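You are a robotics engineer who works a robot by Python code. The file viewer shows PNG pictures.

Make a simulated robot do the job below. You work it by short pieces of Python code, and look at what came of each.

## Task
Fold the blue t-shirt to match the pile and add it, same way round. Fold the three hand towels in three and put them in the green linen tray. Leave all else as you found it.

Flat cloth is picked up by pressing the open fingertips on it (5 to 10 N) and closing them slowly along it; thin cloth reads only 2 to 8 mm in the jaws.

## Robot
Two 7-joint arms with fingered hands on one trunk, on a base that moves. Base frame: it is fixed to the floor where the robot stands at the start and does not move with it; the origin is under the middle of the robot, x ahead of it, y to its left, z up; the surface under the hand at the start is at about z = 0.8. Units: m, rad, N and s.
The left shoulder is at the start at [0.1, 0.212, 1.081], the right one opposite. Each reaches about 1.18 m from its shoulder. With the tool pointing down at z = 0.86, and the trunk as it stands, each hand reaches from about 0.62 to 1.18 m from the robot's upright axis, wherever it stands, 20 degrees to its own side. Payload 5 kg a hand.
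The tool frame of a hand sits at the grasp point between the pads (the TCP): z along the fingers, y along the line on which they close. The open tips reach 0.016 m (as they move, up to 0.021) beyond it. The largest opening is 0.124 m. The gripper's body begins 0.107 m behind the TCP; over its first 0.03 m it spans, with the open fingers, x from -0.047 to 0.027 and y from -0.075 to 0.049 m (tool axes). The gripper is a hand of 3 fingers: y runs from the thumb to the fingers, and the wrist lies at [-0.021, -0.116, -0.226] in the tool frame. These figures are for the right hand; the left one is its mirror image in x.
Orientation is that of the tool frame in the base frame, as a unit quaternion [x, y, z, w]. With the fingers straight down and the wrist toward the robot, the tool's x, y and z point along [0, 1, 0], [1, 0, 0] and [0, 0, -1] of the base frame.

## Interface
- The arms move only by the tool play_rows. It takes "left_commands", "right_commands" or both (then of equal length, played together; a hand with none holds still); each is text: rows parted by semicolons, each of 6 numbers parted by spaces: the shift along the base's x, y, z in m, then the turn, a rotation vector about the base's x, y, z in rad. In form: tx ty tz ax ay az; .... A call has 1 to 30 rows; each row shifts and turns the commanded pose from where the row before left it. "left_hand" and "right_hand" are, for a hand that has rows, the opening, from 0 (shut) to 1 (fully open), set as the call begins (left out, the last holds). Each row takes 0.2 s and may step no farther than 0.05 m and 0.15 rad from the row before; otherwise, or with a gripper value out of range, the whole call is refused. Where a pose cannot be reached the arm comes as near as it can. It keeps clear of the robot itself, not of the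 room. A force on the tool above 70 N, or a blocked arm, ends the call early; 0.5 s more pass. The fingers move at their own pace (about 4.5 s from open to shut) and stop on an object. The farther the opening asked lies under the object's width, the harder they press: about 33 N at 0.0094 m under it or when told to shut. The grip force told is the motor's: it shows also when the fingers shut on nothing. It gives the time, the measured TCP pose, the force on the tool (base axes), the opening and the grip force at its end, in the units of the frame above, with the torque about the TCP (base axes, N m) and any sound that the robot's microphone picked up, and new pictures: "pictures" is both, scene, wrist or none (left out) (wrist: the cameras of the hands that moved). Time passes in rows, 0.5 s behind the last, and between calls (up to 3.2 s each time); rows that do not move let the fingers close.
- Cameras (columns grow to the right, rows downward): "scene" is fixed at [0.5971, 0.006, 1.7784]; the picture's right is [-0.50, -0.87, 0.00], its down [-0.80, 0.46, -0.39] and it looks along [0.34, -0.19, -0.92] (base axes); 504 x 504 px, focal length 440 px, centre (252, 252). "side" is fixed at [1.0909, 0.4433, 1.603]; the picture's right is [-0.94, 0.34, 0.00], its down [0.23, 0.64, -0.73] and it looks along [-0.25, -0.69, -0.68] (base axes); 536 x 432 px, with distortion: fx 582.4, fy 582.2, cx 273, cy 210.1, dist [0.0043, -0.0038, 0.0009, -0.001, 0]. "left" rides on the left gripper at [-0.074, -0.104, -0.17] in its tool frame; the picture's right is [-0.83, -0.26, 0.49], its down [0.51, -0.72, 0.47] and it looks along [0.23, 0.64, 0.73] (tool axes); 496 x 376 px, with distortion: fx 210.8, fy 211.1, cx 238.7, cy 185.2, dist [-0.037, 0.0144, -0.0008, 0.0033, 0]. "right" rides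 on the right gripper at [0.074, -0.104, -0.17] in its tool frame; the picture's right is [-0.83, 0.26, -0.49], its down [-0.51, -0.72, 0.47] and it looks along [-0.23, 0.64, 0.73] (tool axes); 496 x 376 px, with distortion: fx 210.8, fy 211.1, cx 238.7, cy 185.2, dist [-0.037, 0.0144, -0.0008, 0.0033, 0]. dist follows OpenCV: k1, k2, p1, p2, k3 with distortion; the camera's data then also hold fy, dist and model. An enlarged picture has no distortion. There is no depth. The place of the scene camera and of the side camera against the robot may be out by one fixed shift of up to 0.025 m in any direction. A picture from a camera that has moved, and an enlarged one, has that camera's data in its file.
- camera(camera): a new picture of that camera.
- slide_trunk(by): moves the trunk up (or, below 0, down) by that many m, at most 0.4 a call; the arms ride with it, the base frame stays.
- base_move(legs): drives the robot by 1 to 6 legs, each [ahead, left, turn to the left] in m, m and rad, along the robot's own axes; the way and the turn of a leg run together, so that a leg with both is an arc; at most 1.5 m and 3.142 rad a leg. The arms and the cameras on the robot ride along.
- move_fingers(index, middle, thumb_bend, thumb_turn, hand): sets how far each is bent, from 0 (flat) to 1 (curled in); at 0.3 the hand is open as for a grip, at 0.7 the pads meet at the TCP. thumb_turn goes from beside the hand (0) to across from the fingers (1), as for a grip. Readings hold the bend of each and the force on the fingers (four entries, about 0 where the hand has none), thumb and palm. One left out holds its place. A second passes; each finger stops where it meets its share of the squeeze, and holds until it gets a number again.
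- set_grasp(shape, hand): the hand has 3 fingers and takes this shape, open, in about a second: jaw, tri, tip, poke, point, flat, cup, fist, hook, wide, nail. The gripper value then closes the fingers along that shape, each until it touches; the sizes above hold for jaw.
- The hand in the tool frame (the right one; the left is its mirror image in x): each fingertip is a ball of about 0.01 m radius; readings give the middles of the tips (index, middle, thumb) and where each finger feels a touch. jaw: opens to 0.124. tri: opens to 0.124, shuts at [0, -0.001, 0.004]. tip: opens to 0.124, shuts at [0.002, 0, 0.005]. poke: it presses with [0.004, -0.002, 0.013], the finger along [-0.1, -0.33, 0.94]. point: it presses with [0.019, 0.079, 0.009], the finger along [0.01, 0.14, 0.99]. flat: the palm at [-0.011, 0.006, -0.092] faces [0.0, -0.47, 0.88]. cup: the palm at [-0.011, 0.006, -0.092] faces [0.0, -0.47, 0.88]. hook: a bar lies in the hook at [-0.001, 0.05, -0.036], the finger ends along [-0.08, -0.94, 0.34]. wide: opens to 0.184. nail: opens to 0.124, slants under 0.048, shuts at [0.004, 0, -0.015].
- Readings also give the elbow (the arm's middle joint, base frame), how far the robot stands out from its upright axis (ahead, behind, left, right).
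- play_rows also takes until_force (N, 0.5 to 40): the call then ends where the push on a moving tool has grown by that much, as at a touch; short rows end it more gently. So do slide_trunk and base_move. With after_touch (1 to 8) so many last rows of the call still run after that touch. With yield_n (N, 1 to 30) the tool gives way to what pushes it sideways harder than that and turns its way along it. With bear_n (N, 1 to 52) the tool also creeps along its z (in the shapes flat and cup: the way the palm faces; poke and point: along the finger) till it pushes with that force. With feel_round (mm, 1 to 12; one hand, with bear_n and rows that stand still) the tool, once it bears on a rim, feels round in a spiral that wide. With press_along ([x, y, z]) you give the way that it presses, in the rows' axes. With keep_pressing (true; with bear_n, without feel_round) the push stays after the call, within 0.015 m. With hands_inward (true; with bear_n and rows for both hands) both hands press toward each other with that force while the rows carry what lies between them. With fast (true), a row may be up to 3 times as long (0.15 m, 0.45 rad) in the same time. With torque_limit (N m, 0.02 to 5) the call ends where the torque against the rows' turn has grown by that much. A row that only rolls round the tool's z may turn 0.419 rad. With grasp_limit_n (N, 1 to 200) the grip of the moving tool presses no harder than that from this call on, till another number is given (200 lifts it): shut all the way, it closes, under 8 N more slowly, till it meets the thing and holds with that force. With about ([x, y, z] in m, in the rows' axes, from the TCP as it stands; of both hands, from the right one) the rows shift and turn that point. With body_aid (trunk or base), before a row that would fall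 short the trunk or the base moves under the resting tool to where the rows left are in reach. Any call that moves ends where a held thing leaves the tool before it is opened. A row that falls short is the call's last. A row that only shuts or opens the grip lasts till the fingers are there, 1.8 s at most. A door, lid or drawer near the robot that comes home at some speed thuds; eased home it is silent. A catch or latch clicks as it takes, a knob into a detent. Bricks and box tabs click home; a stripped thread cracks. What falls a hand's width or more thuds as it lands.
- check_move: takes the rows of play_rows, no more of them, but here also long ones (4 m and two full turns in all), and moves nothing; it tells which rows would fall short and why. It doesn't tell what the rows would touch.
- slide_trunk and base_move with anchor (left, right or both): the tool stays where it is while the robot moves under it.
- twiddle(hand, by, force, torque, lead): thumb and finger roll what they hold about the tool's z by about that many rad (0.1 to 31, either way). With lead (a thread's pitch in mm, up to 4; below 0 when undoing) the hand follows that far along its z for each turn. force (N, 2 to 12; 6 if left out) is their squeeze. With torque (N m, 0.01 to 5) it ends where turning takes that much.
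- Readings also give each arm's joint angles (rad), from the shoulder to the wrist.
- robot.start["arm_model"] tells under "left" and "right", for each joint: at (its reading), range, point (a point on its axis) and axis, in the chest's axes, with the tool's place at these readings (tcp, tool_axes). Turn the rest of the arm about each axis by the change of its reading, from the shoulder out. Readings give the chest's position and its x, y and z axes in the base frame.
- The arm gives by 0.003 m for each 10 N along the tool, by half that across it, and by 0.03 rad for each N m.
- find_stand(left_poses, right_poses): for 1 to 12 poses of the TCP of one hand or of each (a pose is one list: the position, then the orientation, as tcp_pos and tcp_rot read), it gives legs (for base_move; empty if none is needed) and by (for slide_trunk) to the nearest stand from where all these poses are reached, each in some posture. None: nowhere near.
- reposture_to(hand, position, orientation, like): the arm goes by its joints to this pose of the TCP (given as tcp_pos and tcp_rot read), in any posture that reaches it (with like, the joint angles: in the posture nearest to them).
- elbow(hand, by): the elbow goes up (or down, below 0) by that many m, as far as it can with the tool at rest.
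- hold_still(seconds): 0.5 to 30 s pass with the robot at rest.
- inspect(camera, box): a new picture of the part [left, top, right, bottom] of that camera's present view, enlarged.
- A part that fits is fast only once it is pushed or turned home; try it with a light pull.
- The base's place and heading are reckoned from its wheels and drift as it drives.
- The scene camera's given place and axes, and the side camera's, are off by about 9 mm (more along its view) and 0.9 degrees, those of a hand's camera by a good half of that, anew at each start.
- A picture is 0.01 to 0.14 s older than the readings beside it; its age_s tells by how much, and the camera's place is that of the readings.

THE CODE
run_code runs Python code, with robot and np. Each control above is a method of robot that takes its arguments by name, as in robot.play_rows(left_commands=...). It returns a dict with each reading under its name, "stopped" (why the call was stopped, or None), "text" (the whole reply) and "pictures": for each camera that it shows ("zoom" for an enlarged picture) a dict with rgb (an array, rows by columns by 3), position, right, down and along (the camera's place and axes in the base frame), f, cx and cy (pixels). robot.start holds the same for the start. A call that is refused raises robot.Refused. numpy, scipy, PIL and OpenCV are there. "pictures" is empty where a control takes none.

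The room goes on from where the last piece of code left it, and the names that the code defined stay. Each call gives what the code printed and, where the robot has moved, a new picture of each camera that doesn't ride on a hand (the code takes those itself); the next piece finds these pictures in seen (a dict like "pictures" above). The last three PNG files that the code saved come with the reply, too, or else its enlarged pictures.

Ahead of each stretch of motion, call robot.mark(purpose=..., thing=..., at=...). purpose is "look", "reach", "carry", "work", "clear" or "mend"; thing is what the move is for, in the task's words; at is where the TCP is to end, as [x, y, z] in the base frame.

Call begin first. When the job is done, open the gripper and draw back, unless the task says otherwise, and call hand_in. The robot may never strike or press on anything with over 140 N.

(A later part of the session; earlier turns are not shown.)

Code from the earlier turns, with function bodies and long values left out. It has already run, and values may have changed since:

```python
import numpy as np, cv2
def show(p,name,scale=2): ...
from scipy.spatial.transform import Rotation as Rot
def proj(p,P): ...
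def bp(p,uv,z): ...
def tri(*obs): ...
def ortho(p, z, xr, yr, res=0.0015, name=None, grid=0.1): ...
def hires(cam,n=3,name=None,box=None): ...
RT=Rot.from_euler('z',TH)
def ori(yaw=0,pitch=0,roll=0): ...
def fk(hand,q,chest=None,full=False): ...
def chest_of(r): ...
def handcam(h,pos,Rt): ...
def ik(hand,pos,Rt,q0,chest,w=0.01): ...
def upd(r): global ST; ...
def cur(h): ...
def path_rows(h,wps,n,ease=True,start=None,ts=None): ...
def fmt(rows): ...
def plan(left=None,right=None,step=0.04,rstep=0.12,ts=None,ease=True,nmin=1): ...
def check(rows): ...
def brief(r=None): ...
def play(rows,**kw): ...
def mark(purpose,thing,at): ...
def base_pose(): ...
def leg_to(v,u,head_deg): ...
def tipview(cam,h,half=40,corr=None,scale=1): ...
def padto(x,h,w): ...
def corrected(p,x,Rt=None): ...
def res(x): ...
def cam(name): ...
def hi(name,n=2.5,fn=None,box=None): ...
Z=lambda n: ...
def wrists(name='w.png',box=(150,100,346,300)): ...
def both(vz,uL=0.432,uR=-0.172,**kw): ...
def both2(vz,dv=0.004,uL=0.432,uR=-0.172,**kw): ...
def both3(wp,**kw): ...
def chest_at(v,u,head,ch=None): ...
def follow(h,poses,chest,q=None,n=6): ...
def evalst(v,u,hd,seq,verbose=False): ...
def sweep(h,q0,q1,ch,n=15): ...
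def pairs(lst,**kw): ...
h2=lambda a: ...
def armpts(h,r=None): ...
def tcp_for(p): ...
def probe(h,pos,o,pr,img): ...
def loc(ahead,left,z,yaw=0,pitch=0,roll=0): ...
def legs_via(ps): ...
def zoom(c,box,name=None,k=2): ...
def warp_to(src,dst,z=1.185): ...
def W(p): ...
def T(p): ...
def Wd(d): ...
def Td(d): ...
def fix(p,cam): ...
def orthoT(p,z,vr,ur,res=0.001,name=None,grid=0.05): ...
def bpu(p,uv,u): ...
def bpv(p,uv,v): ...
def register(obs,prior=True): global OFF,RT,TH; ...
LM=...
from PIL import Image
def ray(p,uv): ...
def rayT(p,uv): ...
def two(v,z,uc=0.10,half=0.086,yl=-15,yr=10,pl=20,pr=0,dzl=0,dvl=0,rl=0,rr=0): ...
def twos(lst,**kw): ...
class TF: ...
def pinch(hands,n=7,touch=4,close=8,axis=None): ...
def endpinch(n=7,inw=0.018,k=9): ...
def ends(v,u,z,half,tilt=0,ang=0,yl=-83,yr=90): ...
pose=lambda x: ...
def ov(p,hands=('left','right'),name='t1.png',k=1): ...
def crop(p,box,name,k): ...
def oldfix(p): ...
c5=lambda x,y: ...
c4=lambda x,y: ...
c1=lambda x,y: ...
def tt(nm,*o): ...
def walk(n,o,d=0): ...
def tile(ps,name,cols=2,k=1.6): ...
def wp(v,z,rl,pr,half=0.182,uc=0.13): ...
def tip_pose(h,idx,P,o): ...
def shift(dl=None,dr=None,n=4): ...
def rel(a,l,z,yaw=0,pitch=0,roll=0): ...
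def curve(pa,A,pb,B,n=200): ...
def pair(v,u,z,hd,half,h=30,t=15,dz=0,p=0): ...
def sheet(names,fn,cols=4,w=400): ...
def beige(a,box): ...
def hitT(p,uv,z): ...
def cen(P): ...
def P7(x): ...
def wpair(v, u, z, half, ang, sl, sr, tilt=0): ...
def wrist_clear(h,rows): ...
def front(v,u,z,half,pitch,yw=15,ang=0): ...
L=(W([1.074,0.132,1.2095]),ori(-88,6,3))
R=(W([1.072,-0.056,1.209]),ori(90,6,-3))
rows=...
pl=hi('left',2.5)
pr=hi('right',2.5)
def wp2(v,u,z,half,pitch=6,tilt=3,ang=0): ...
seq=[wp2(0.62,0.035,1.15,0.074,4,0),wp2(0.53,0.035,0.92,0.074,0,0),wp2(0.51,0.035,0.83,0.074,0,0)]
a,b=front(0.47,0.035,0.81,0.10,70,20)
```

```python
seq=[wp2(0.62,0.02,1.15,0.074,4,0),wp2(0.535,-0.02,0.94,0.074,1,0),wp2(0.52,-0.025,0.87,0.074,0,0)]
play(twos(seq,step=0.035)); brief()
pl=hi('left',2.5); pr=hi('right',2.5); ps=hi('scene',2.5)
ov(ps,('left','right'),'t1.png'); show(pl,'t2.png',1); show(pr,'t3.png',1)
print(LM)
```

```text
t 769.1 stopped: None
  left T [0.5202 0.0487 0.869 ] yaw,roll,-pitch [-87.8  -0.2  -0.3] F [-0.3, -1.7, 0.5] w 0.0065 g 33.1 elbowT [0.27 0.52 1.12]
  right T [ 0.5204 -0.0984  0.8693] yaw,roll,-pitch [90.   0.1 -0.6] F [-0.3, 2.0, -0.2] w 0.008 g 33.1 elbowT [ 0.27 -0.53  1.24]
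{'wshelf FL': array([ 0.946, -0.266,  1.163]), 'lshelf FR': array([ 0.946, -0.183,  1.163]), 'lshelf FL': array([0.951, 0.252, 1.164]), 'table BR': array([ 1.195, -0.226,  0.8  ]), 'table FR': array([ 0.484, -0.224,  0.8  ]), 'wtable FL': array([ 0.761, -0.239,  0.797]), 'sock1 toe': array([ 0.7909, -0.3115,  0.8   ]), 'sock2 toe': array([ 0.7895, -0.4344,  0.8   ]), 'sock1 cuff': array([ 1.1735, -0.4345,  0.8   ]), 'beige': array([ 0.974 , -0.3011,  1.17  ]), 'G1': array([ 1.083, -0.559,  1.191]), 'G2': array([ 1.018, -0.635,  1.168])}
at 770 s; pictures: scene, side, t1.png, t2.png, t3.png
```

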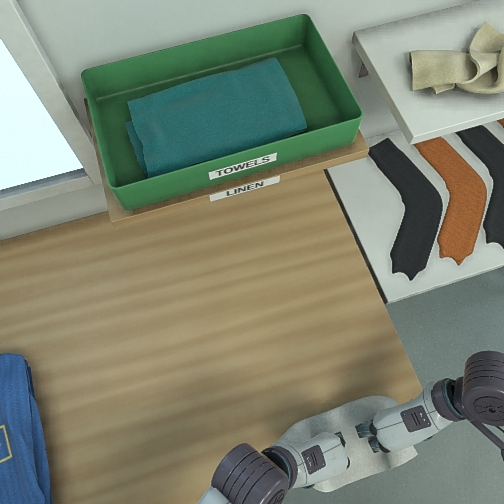

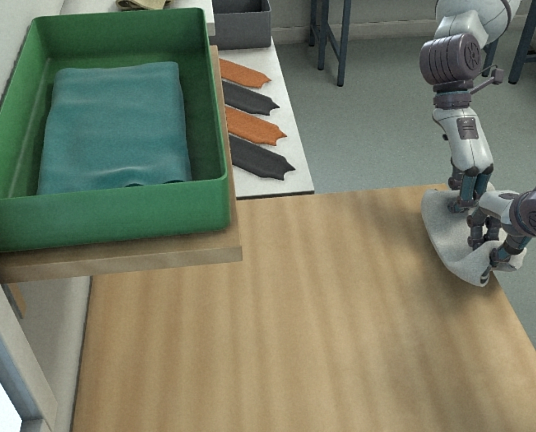

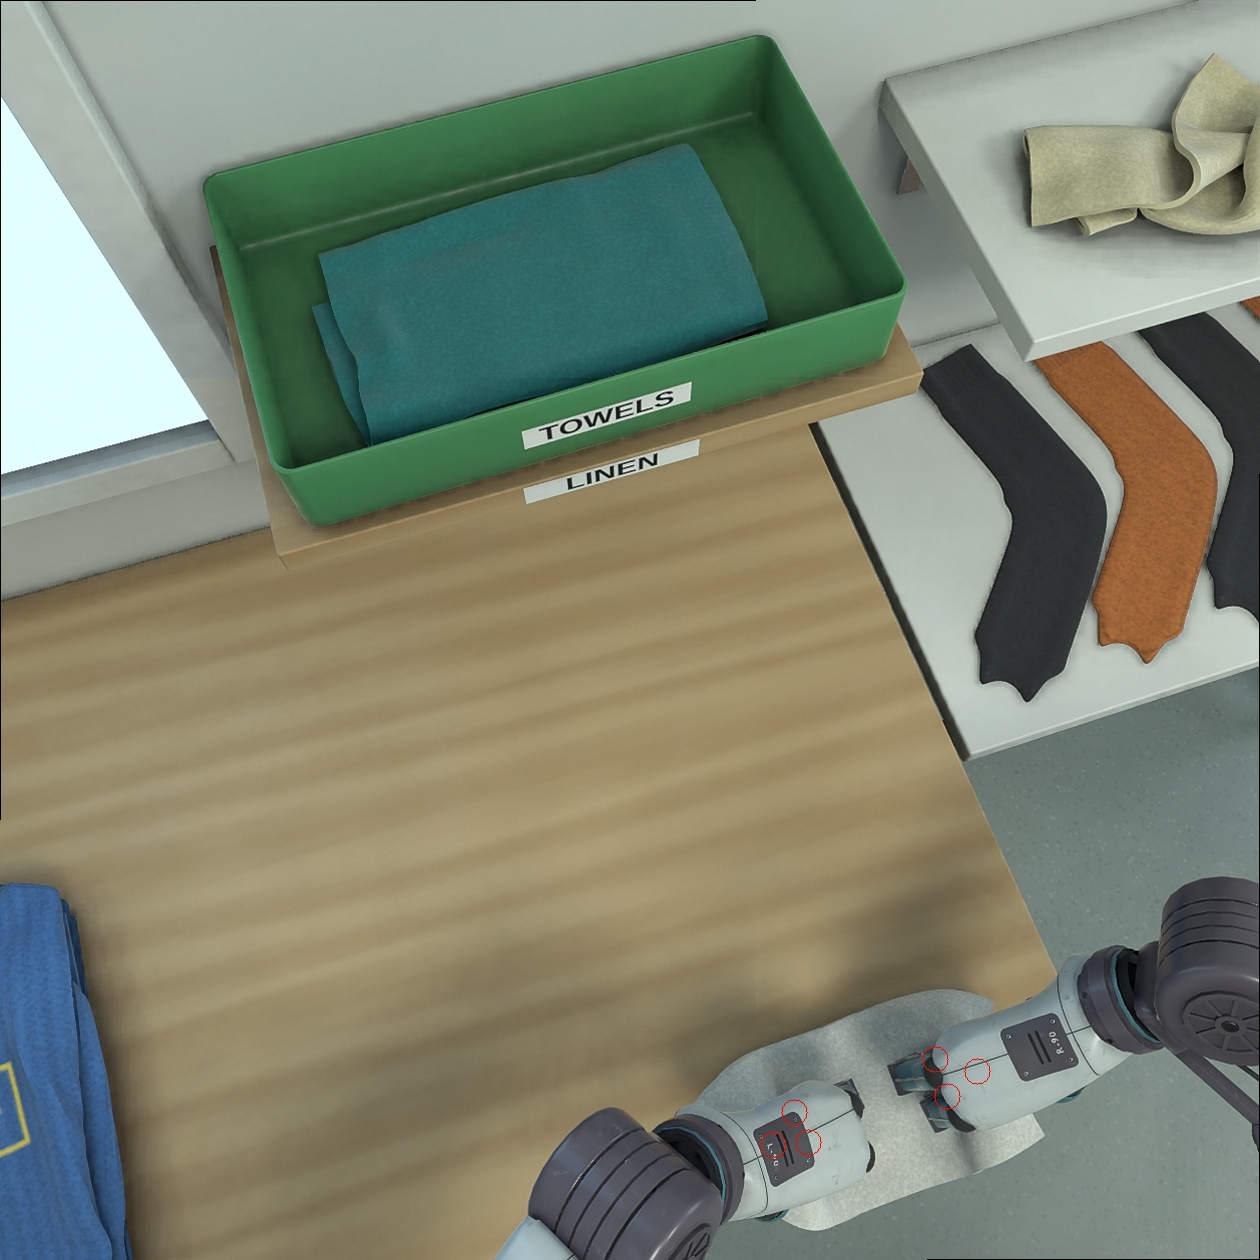

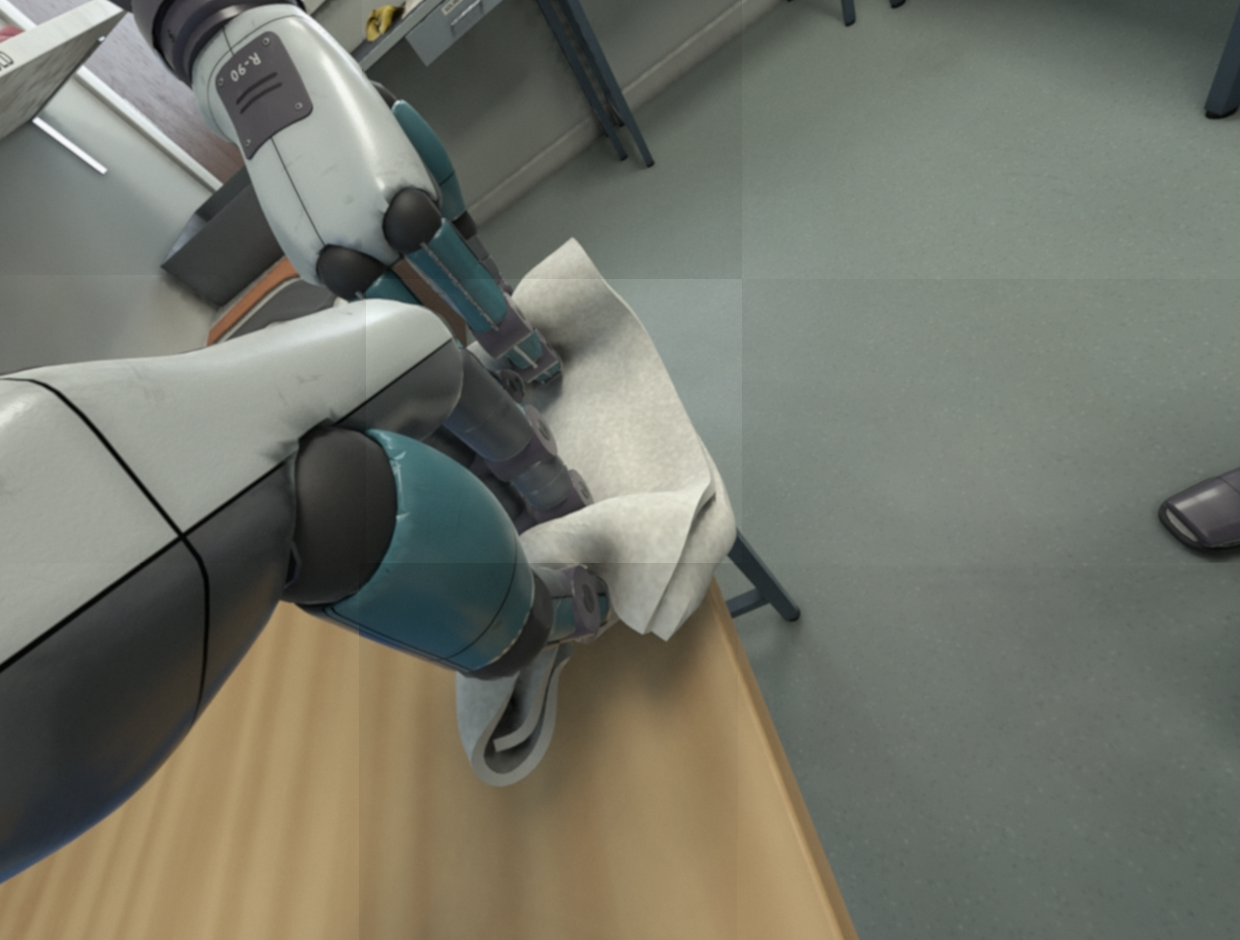

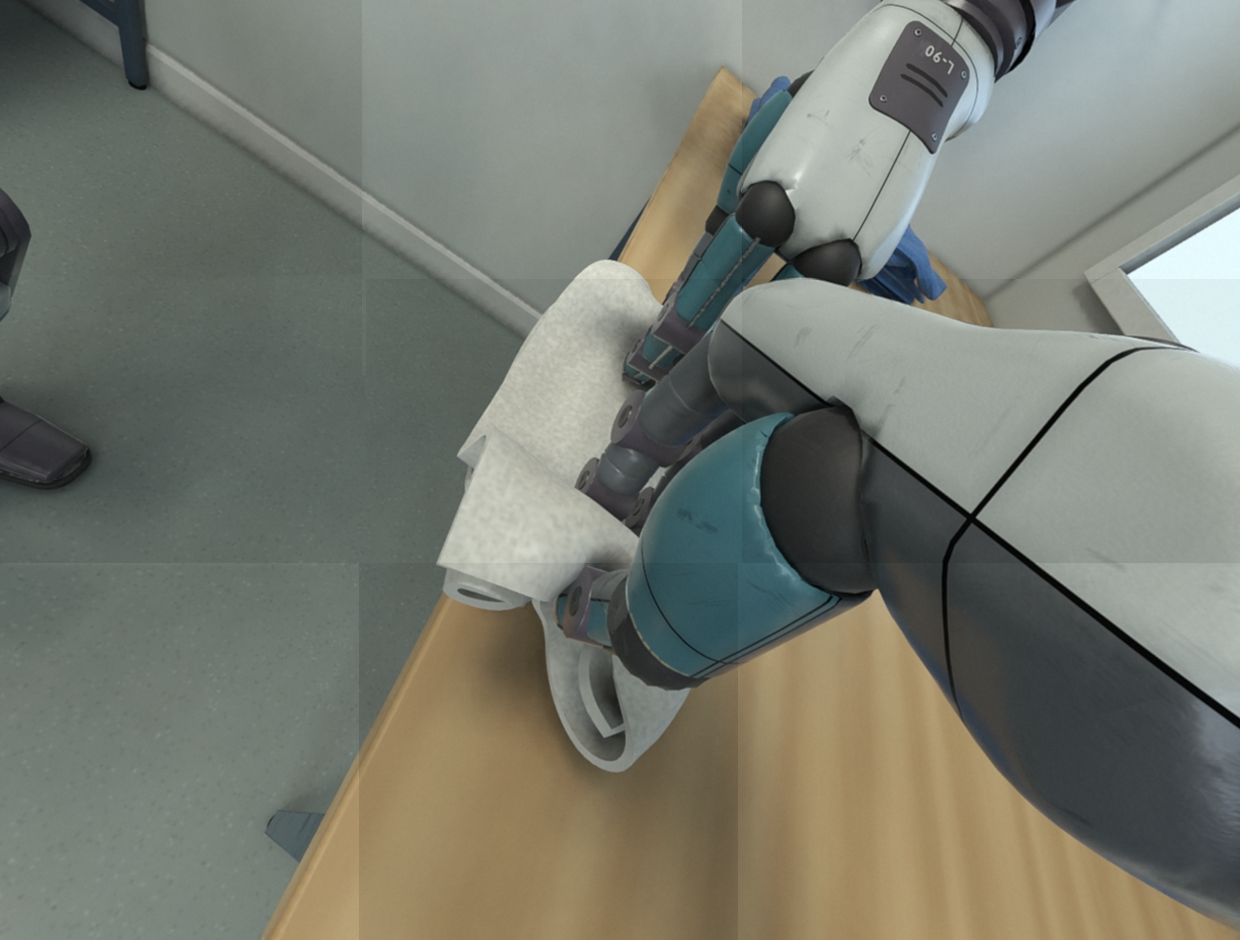

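```python
for uv in [(735,617),(858,938)]: print('l',hitT(pl,uv,0.797))
for uv in [(445,595),(262,938),(722,68)]: print('r',hitT(pr,uv,0.797))
for uv in [(726,617),(845,938)]: print('l top',hitT(pl,uv,0.80))
for uv in [(452,598),(274,938)]: print('r top',hitT(pr,uv,0.80))
tt('near mid',(pl,(736,530)),(ps,(820,1230)))
tt('near right corner',(pl,(573,238)),(ps,(1044,1135)),(pr,(438,563)))
```

```text
l [0.481  0.0598 0.797 ]
l [0.485  0.1703 0.797 ]
r [ 0.4782 -0.1053  0.797 ]
r [ 0.4753 -0.2279  0.797 ]
r [0.4978 1.0002 0.797 ]
l top [0.4843 0.0593 0.8   ]
l top [0.4884 0.1693 0.8   ]
r top [ 0.4813 -0.1063  0.8   ]
r top [ 0.4783 -0.2268  0.8   ]
near mid [0.4564 0.0423 0.8416] [0.0034, 0.0034]
near right corner [ 0.4641 -0.1335  0.8884] [0.0019, 0.0016, 0.0031]
at 770 s; pictures: none, as the robot has not moved
```

```python
seq=[wp2(0.511,-0.025,0.845,0.074,0,0),wp2(0.508,-0.025,0.825,0.074,0,0)]
play(twos(seq,step=0.012)); brief()
rows=twos([wp2(0.508,-0.025,0.8235,0.097,0,0)],nmin=10,ease=False)
play(rows,left_hand=0.46,right_hand=0.46); brief()
pl=hi('left',2.5); pr=hi('right',2.5)
z=zoom('scene',(250,350,504,504),'t1.png'); show(pl,'t2.png',1); show(pr,'t3.png',1)
```

```text
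t 771.0 stopped: None
  left T [0.5083 0.049  0.8271] yaw,roll,-pitch [-87.8   0.1   0.1] F [-0.8, -1.7, 2.5] w 0.0065 g 33.0 elbowT [0.27 0.52 1.1 ]
  right T [ 0.5079 -0.0995  0.8257] yaw,roll,-pitch [89.7 -0.   0.3] F [-0.2, 2.4, 0.8] w 0.008 g 33.0 elbowT [ 0.27 -0.53  1.23]
t 773.5 stopped: None
  left T [0.508  0.0715 0.8231] yaw,roll,-pitch [-88.3   0.2  -0.1] F [0.0, -1.0, 3.4] w 0.0395 g 1.0 elbowT [0.26 0.53 1.1 ]
  right T [ 0.5071 -0.1222  0.8245] yaw,roll,-pitch [90.2 -0.   0.3] F [-0.4, 1.2, 1.2] w 0.0445 g 2.2 elbowT [ 0.26 -0.54  1.22]
at 774 s; pictures: scene, side, t1.png, t2.png, t3.png
```

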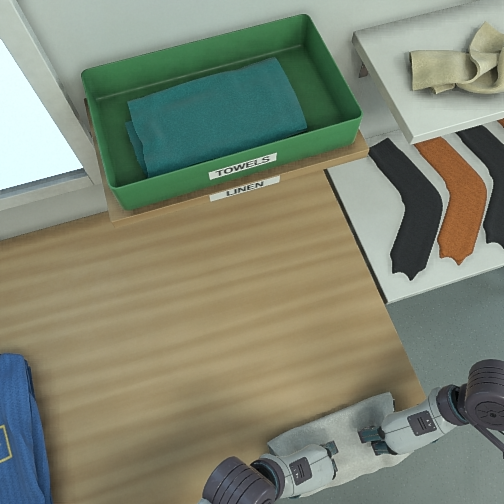

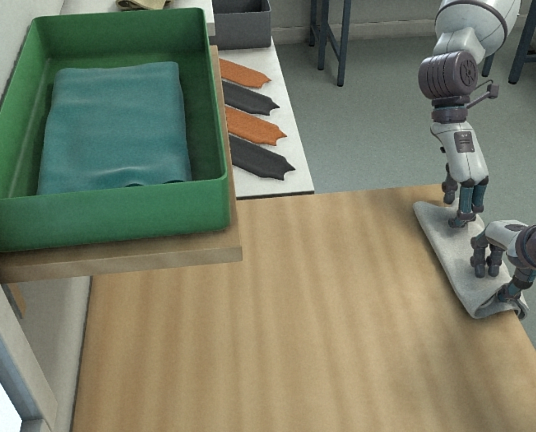

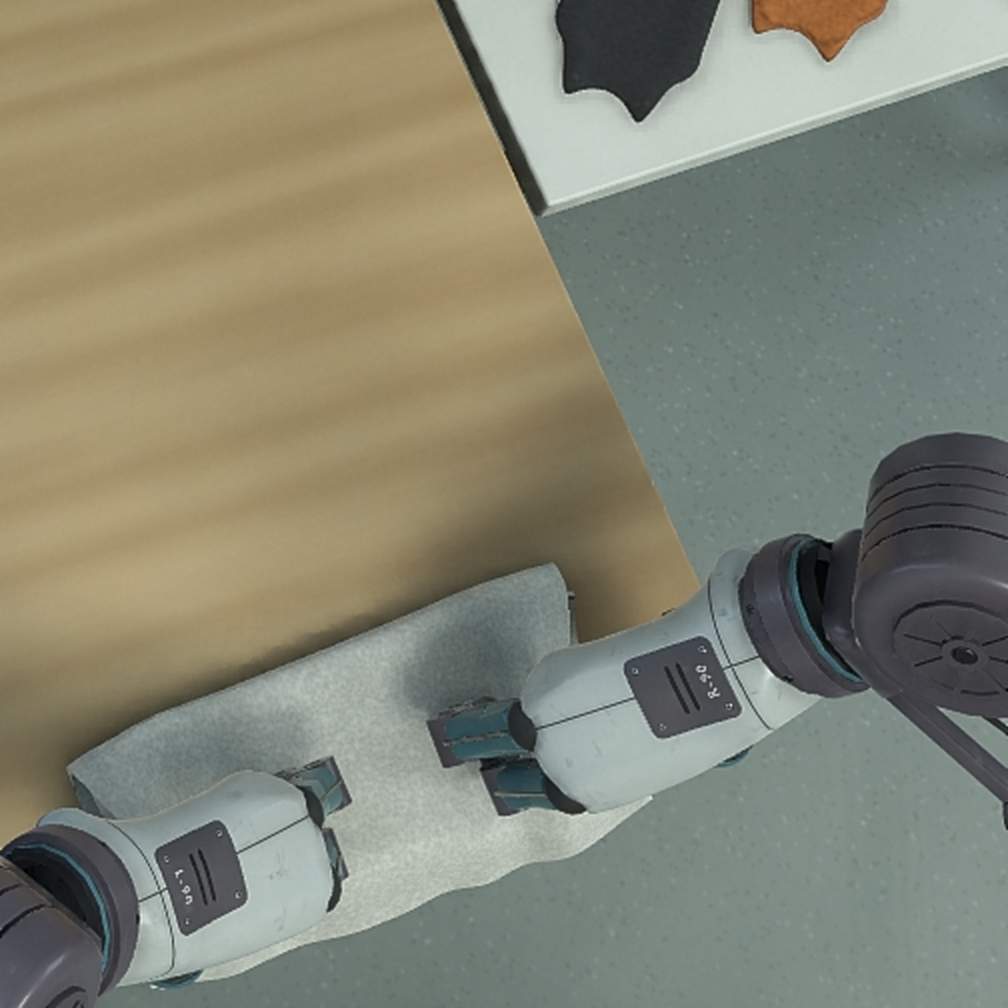

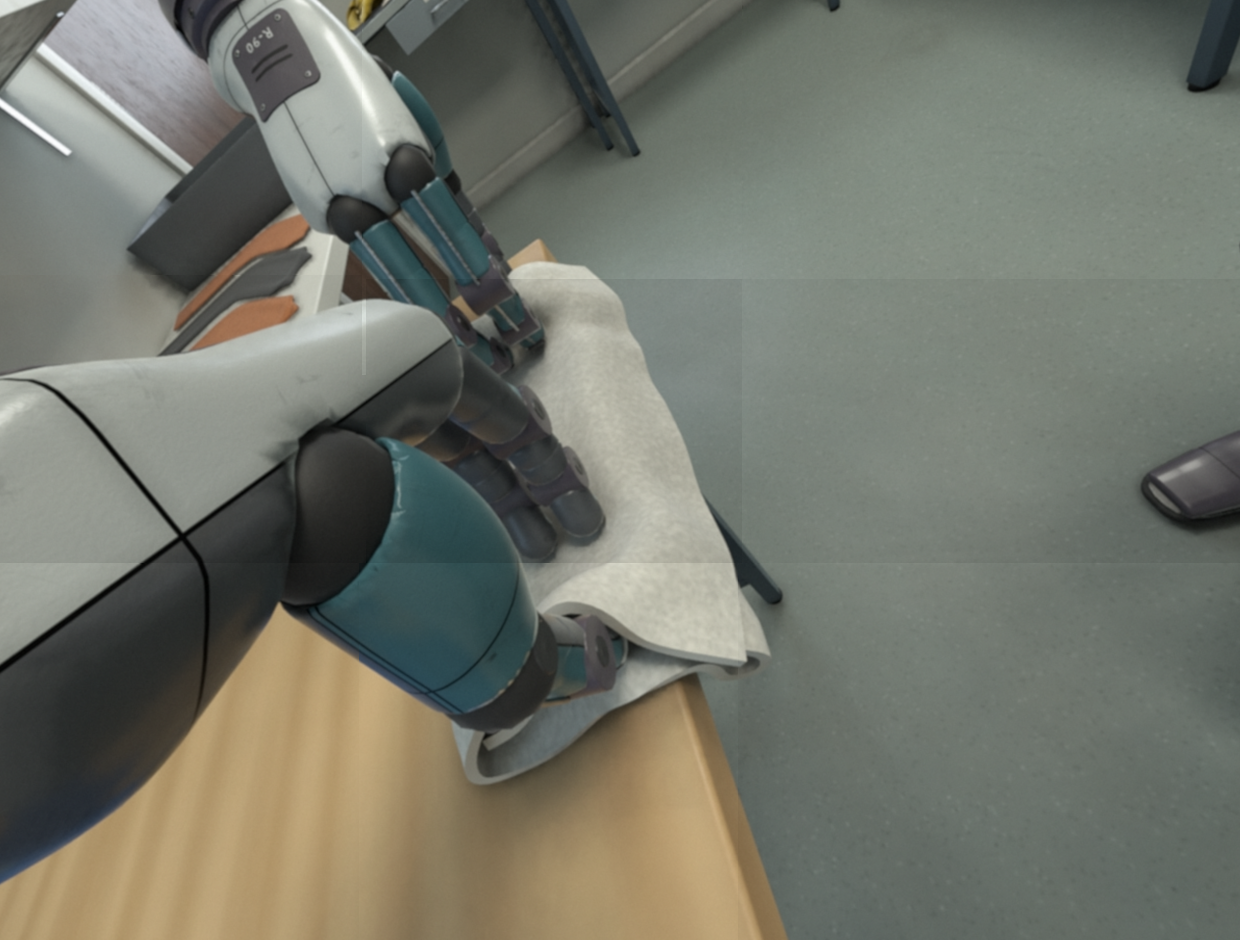

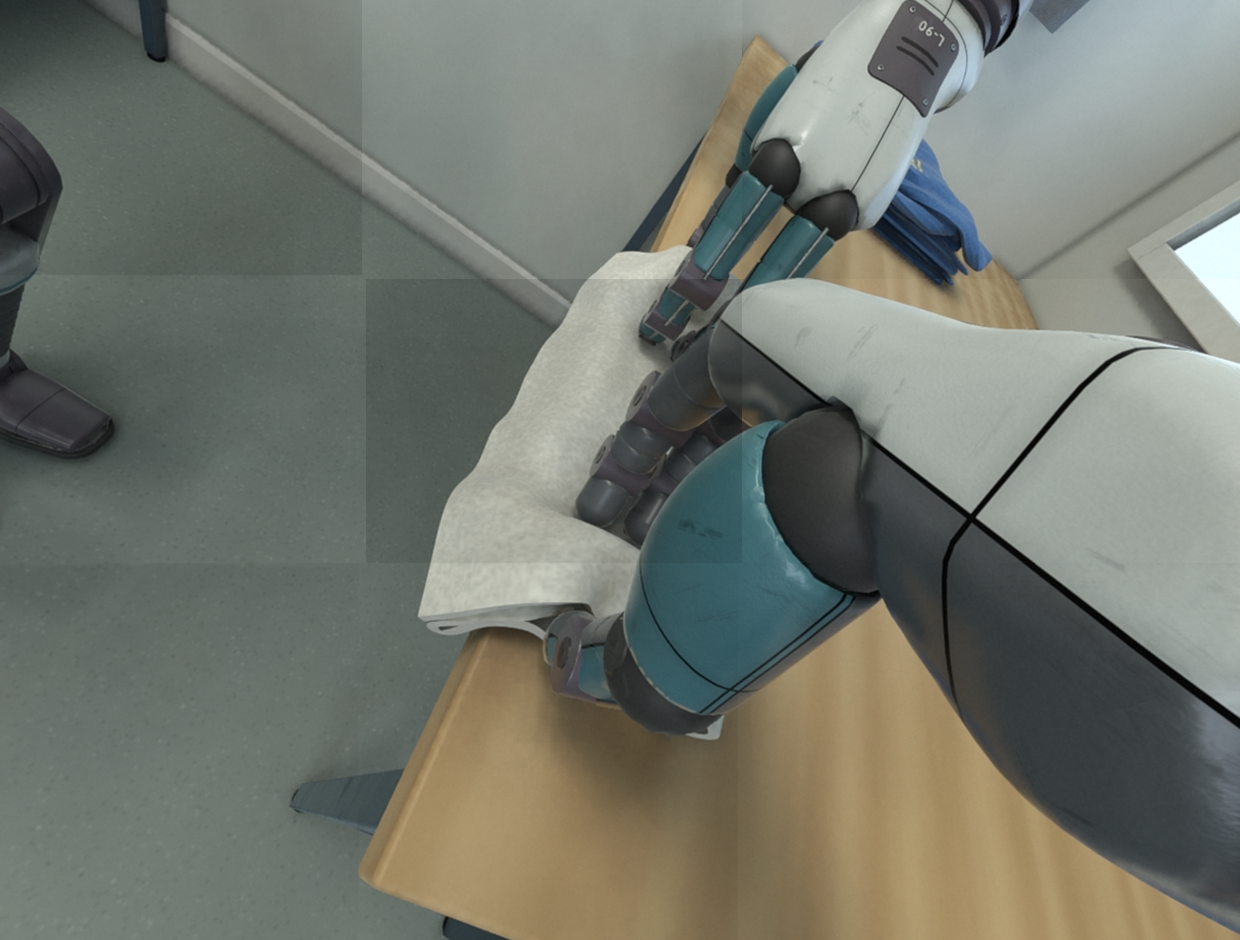

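```python
a=(W([0.508,0.078,0.8265]),ori(-88,-3)); a2=(W([0.508,0.098,0.8265]),ori(-88,-8))
b=(W([0.507,-0.129,0.828]),ori(90,-3)); b2=(W([0.507,-0.149,0.828]),ori(90,-8))
rows=plan(left=[a,a2],right=[b,b2],step=0.005)
play(rows,left_hand=0.44,right_hand=0.48); brief()
pl=hi('left',2.5); pr=hi('right',2.5)
z=zoom('side',(380,170,536,350),'t1.png'); show(pl,'t2.png',1); show(pr,'t3.png',1)
```

```text
t 776.1 stopped: None
  left T [0.5076 0.0969 0.8274] yaw,roll,-pitch [-88.2  -0.2   7.6] F [-0.3, -3.5, 4.4] w 0.046 g 1.2 elbowT [0.26 0.53 1.12]
  right T [ 0.5074 -0.1482  0.8282] yaw,roll,-pitch [89.9  0.1  7.7] F [0.3, 2.3, 2.1] w 0.06 g 0.0 elbowT [ 0.26 -0.54  1.25]
at 776 s; pictures: scene, side, t1.png, t2.png, t3.png
```

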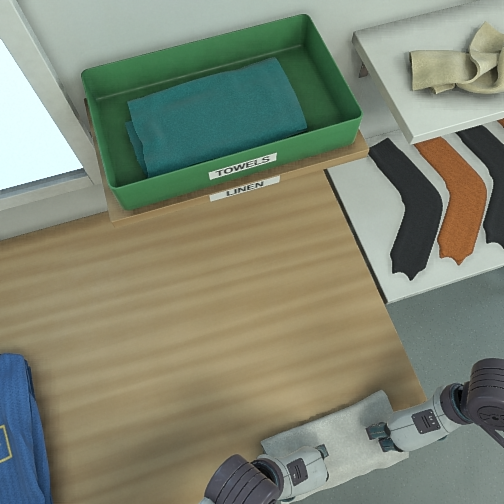

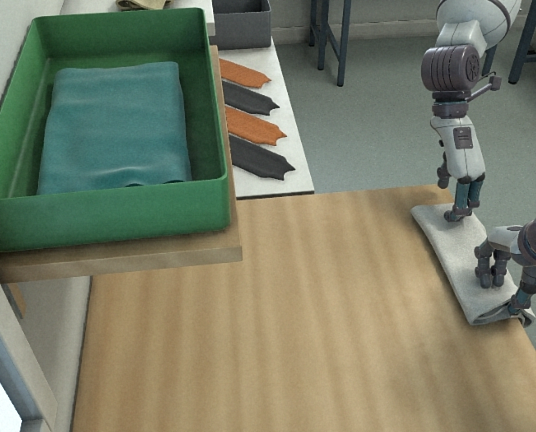

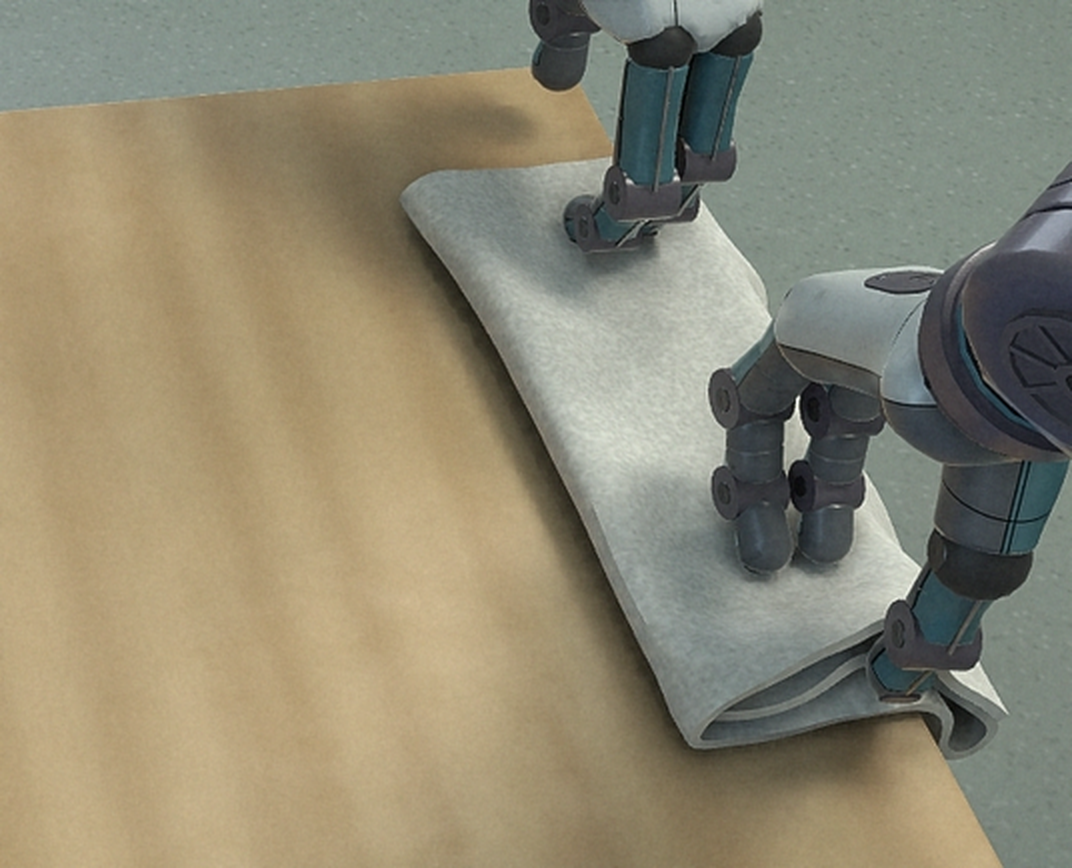

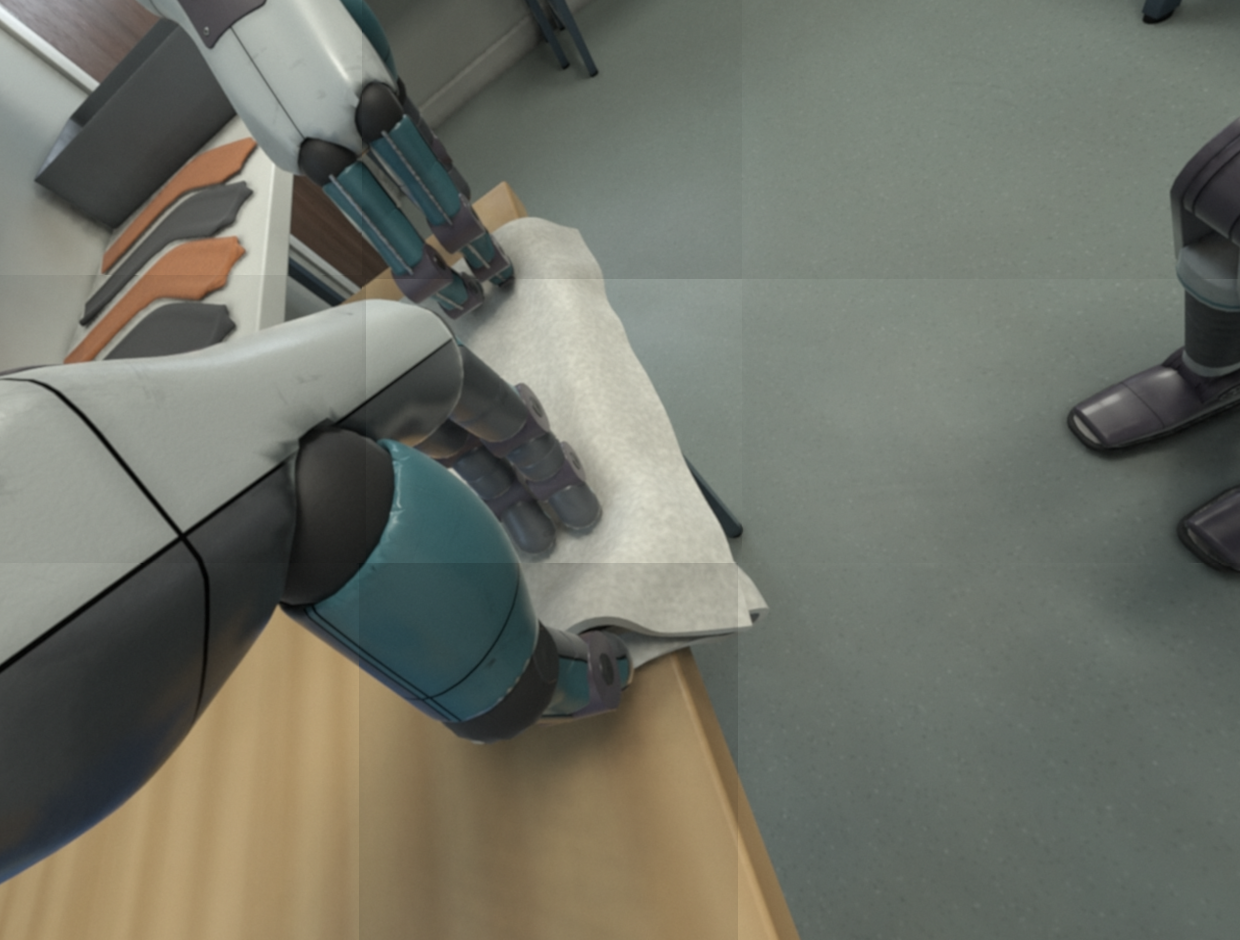

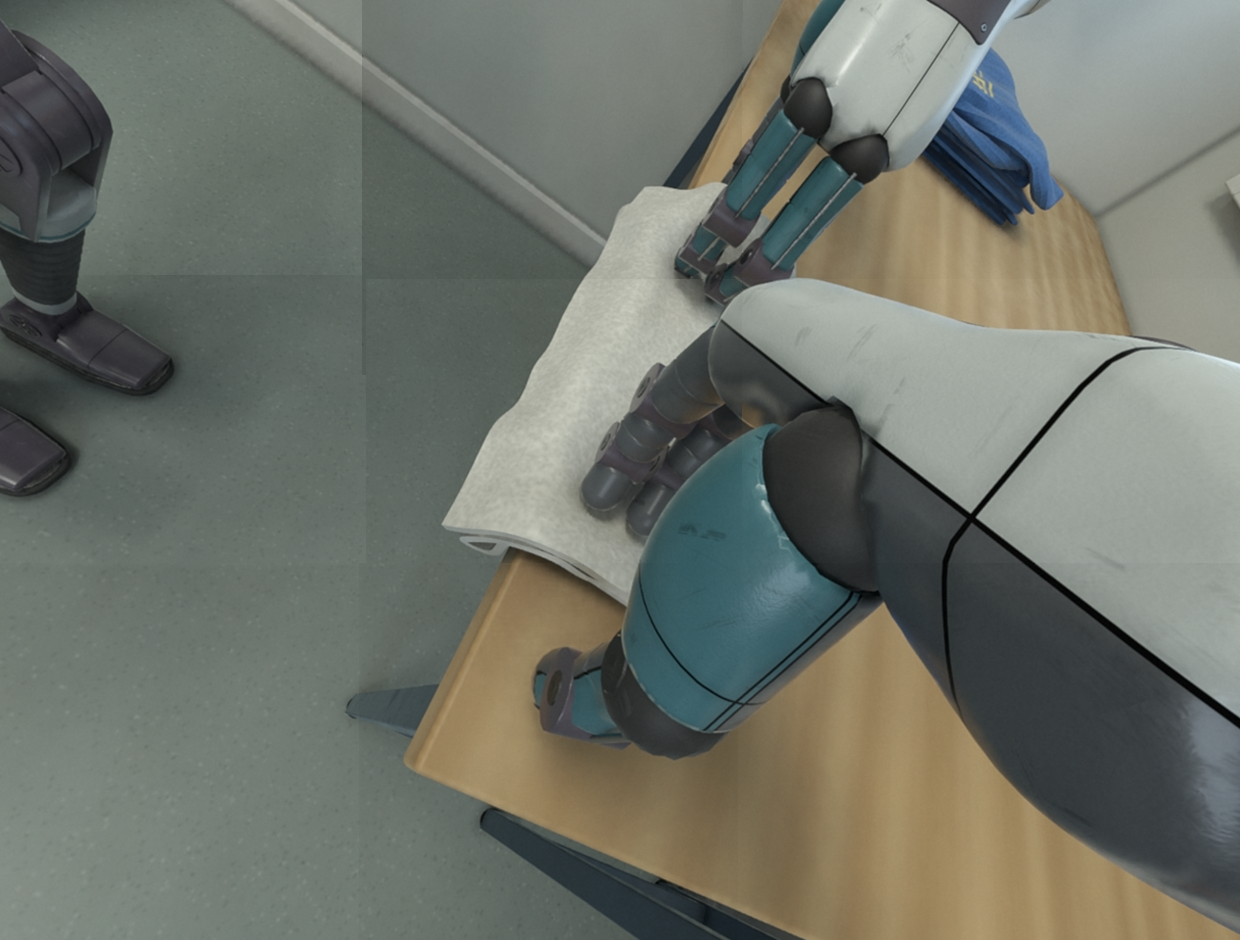

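```python
ps=hi('scene',2.5); pd=hi('side',2.5)
tt('flap NR',(pr,(443,525)),(pl,(578,229)))
tt('flap NL',(pr,(643,187)),(pl,(752,628)))
print('fold NR bottom',hitT(pr,(490,555),0.775),hitT(pr,(462,542),0.785))
print('far right',hitT(ps,(963,977),0.81),'far left',hitT(ps,(655,1105),0.81))
print('fold NL',hitT(pl,(768,606),0.785))
a=orthoT(pr,0.797,(0.40,0.62),(-0.2,0.18),0.0006); b=orthoT(pl,0.797,(0.40,0.62),(-0.2,0.18),0.0006); c=orthoT(ps,0.80,(0.40,0.62),(-0.2,0.18),0.0006); d=orthoT(pd,0.80,(0.40,0.62),(-0.2,0.18),0.0006)
Image.fromarray(np.vstack([np.hstack([a,b]),np.hstack([c,d])])).save('t1.png')
z=zoom('right',(160,180,270,260),'t2.png')
```

```text
flap NR [ 0.4491 -0.1455  0.7836] [0.0018, 0.0018]
flap NL [0.4538 0.1328 0.7975] [0.0034, 0.0034]
fold NR bottom [ 0.4729 -0.1446  0.775 ] [ 0.4579 -0.1488  0.785 ]
far right [ 0.5847 -0.1469  0.81  ] far left [0.573  0.1296 0.81  ]
fold NL [0.4495 0.1254 0.785 ]
at 776 s; pictures: t1.png, t2.png
```

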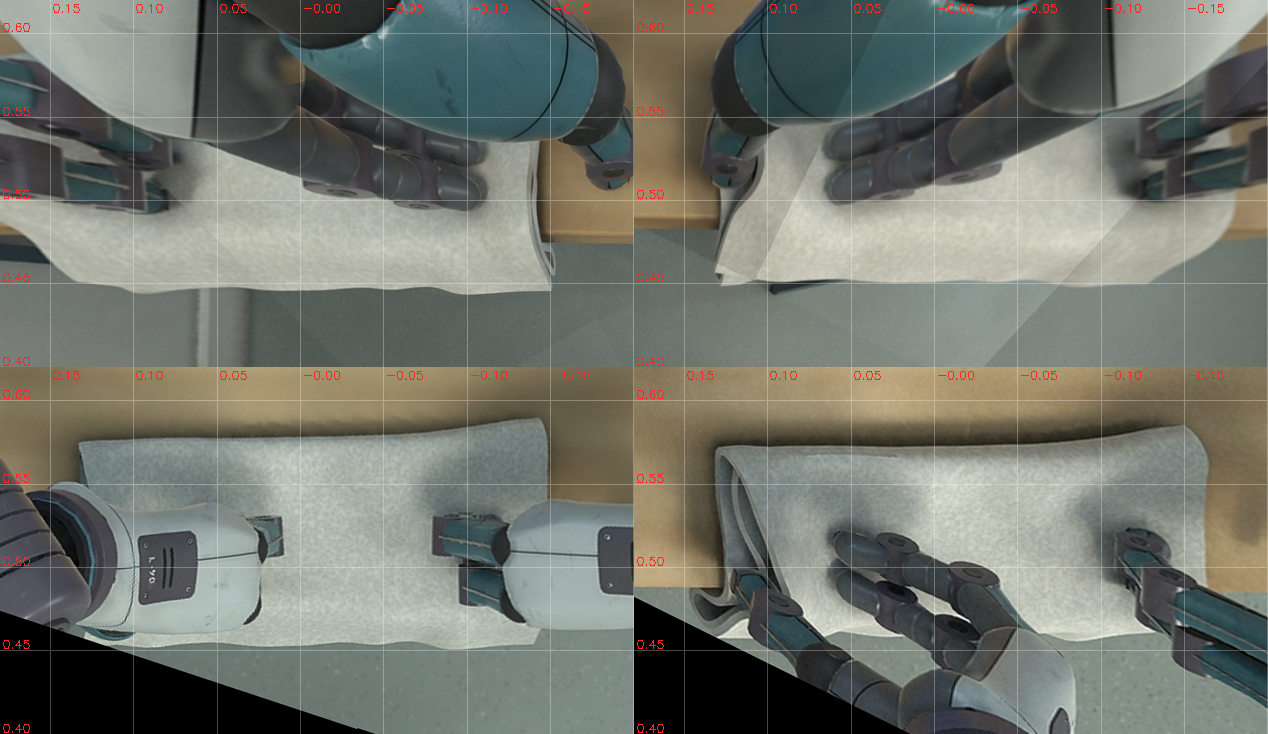

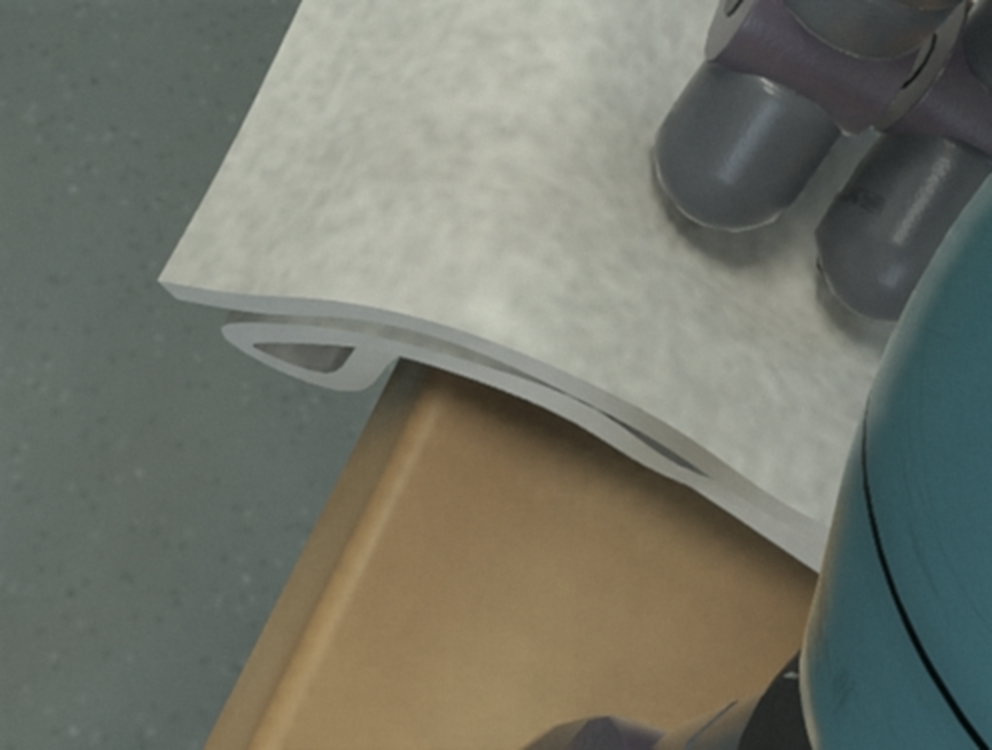

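```python
def clampo(h,th,yw=20,p0=78):
    # th: angle of the fingers from straight down, turned about the table's u axis
    Ru=RT*Rot.from_euler('y',p0-th,degrees=True)*RT.inv()
    return Ru*ori(-yw if h=='left' else yw,p0)
print(Td(clampo('right',35).apply([0,0,1])),Td(clampo('right',35).apply([0,1,0])),Td(clampo('right',78).apply([0,0,1])))
wr=[(W([0.497,-0.152,0.85]),ori(88,-5)),(W([0.45,-0.16,0.885]),ori(65,20)),(W([0.395,-0.145,0.85]),ori(38,52)),(W([0.405,-0.128,0.803]),clampo('right',78))]
rows=plan(right=wr,step=0.03)
print(len(rows['right']),check(plan(right=wr+[(W([0.469,-0.107,0.802]),clampo('right',78))])))
```

```text
[ 0.5304  0.3345 -0.7789] [0.81   0.0711 0.5821] [ 0.9192  0.3345 -0.2079]
19 every row is in reach
right fingertips at the last pose, as now bent (base frame): [[0.498, -0.227, 0.839], [0.5, -0.25, 0.839], [0.48, -0.237, 0.761]]
at 776 s; pictures: scene, side
```

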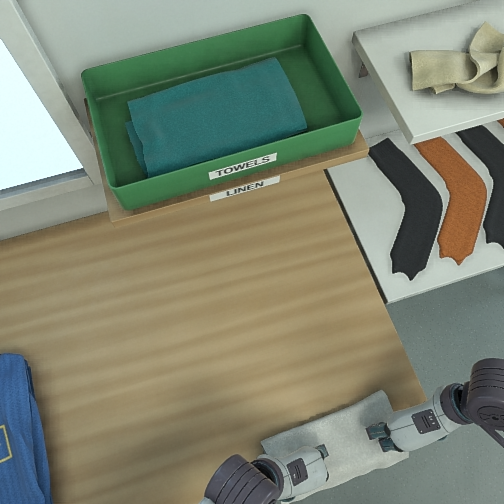

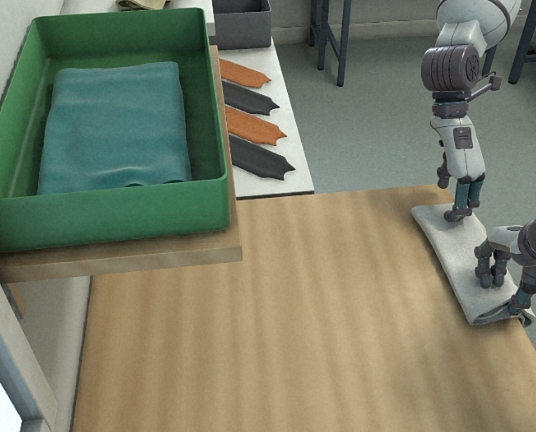

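```python
play(plan(left=[(W([0.500,0.0955,0.8265]),cur('left')[1])],right=[(W([0.498,-0.147,0.8265]),cur('right')[1])],nmin=3))
mark('reach','white hand towel, long edge',W([0.469,-0.107,0.808]))
wr=[(W([0.492,-0.152,0.85]),ori(88,-5)),(W([0.45,-0.16,0.885]),ori(65,20)),(W([0.395,-0.145,0.85]),ori(38,52)),(W([0.415,-0.125,0.802]),clampo('right',78))]
play(plan(right=wr,step=0.03),right_hand=0.8); brief(); print(armpts('right'))
pl=hi('left',2.5); pr=hi('right',2.5)
z=zoom('scene',(250,350,504,504),'t1.png'); ov(pl,('right',),'t2.png'); ov(pr,('right',),'t3.png')
```

```text
t 783.1 stopped: None
  left T [0.5003 0.0967 0.8262] yaw,roll,-pitch [-88.2  -0.4   8. ] F [0.0, -1.4, 5.2] w 0.0414 g 0.9 elbowT [0.26 0.54 1.12]
  right T [ 0.4142 -0.1254  0.8003] yaw,roll,-pitch [ 20.1  -0.3 -77.9] F [-0.8, 0.1, 0.9] w 0.1018 g 0.0 elbowT [-0.24 -0.19  0.83]
{'elbow': array([-0.239, -0.19 ,  0.833]), 'bulge': array([ 0.028, -0.215,  0.772]), 'wrist': array([ 0.192, -0.231,  0.735])}
at 783 s; pictures: scene, side, t1.png, t2.png, t3.png
```

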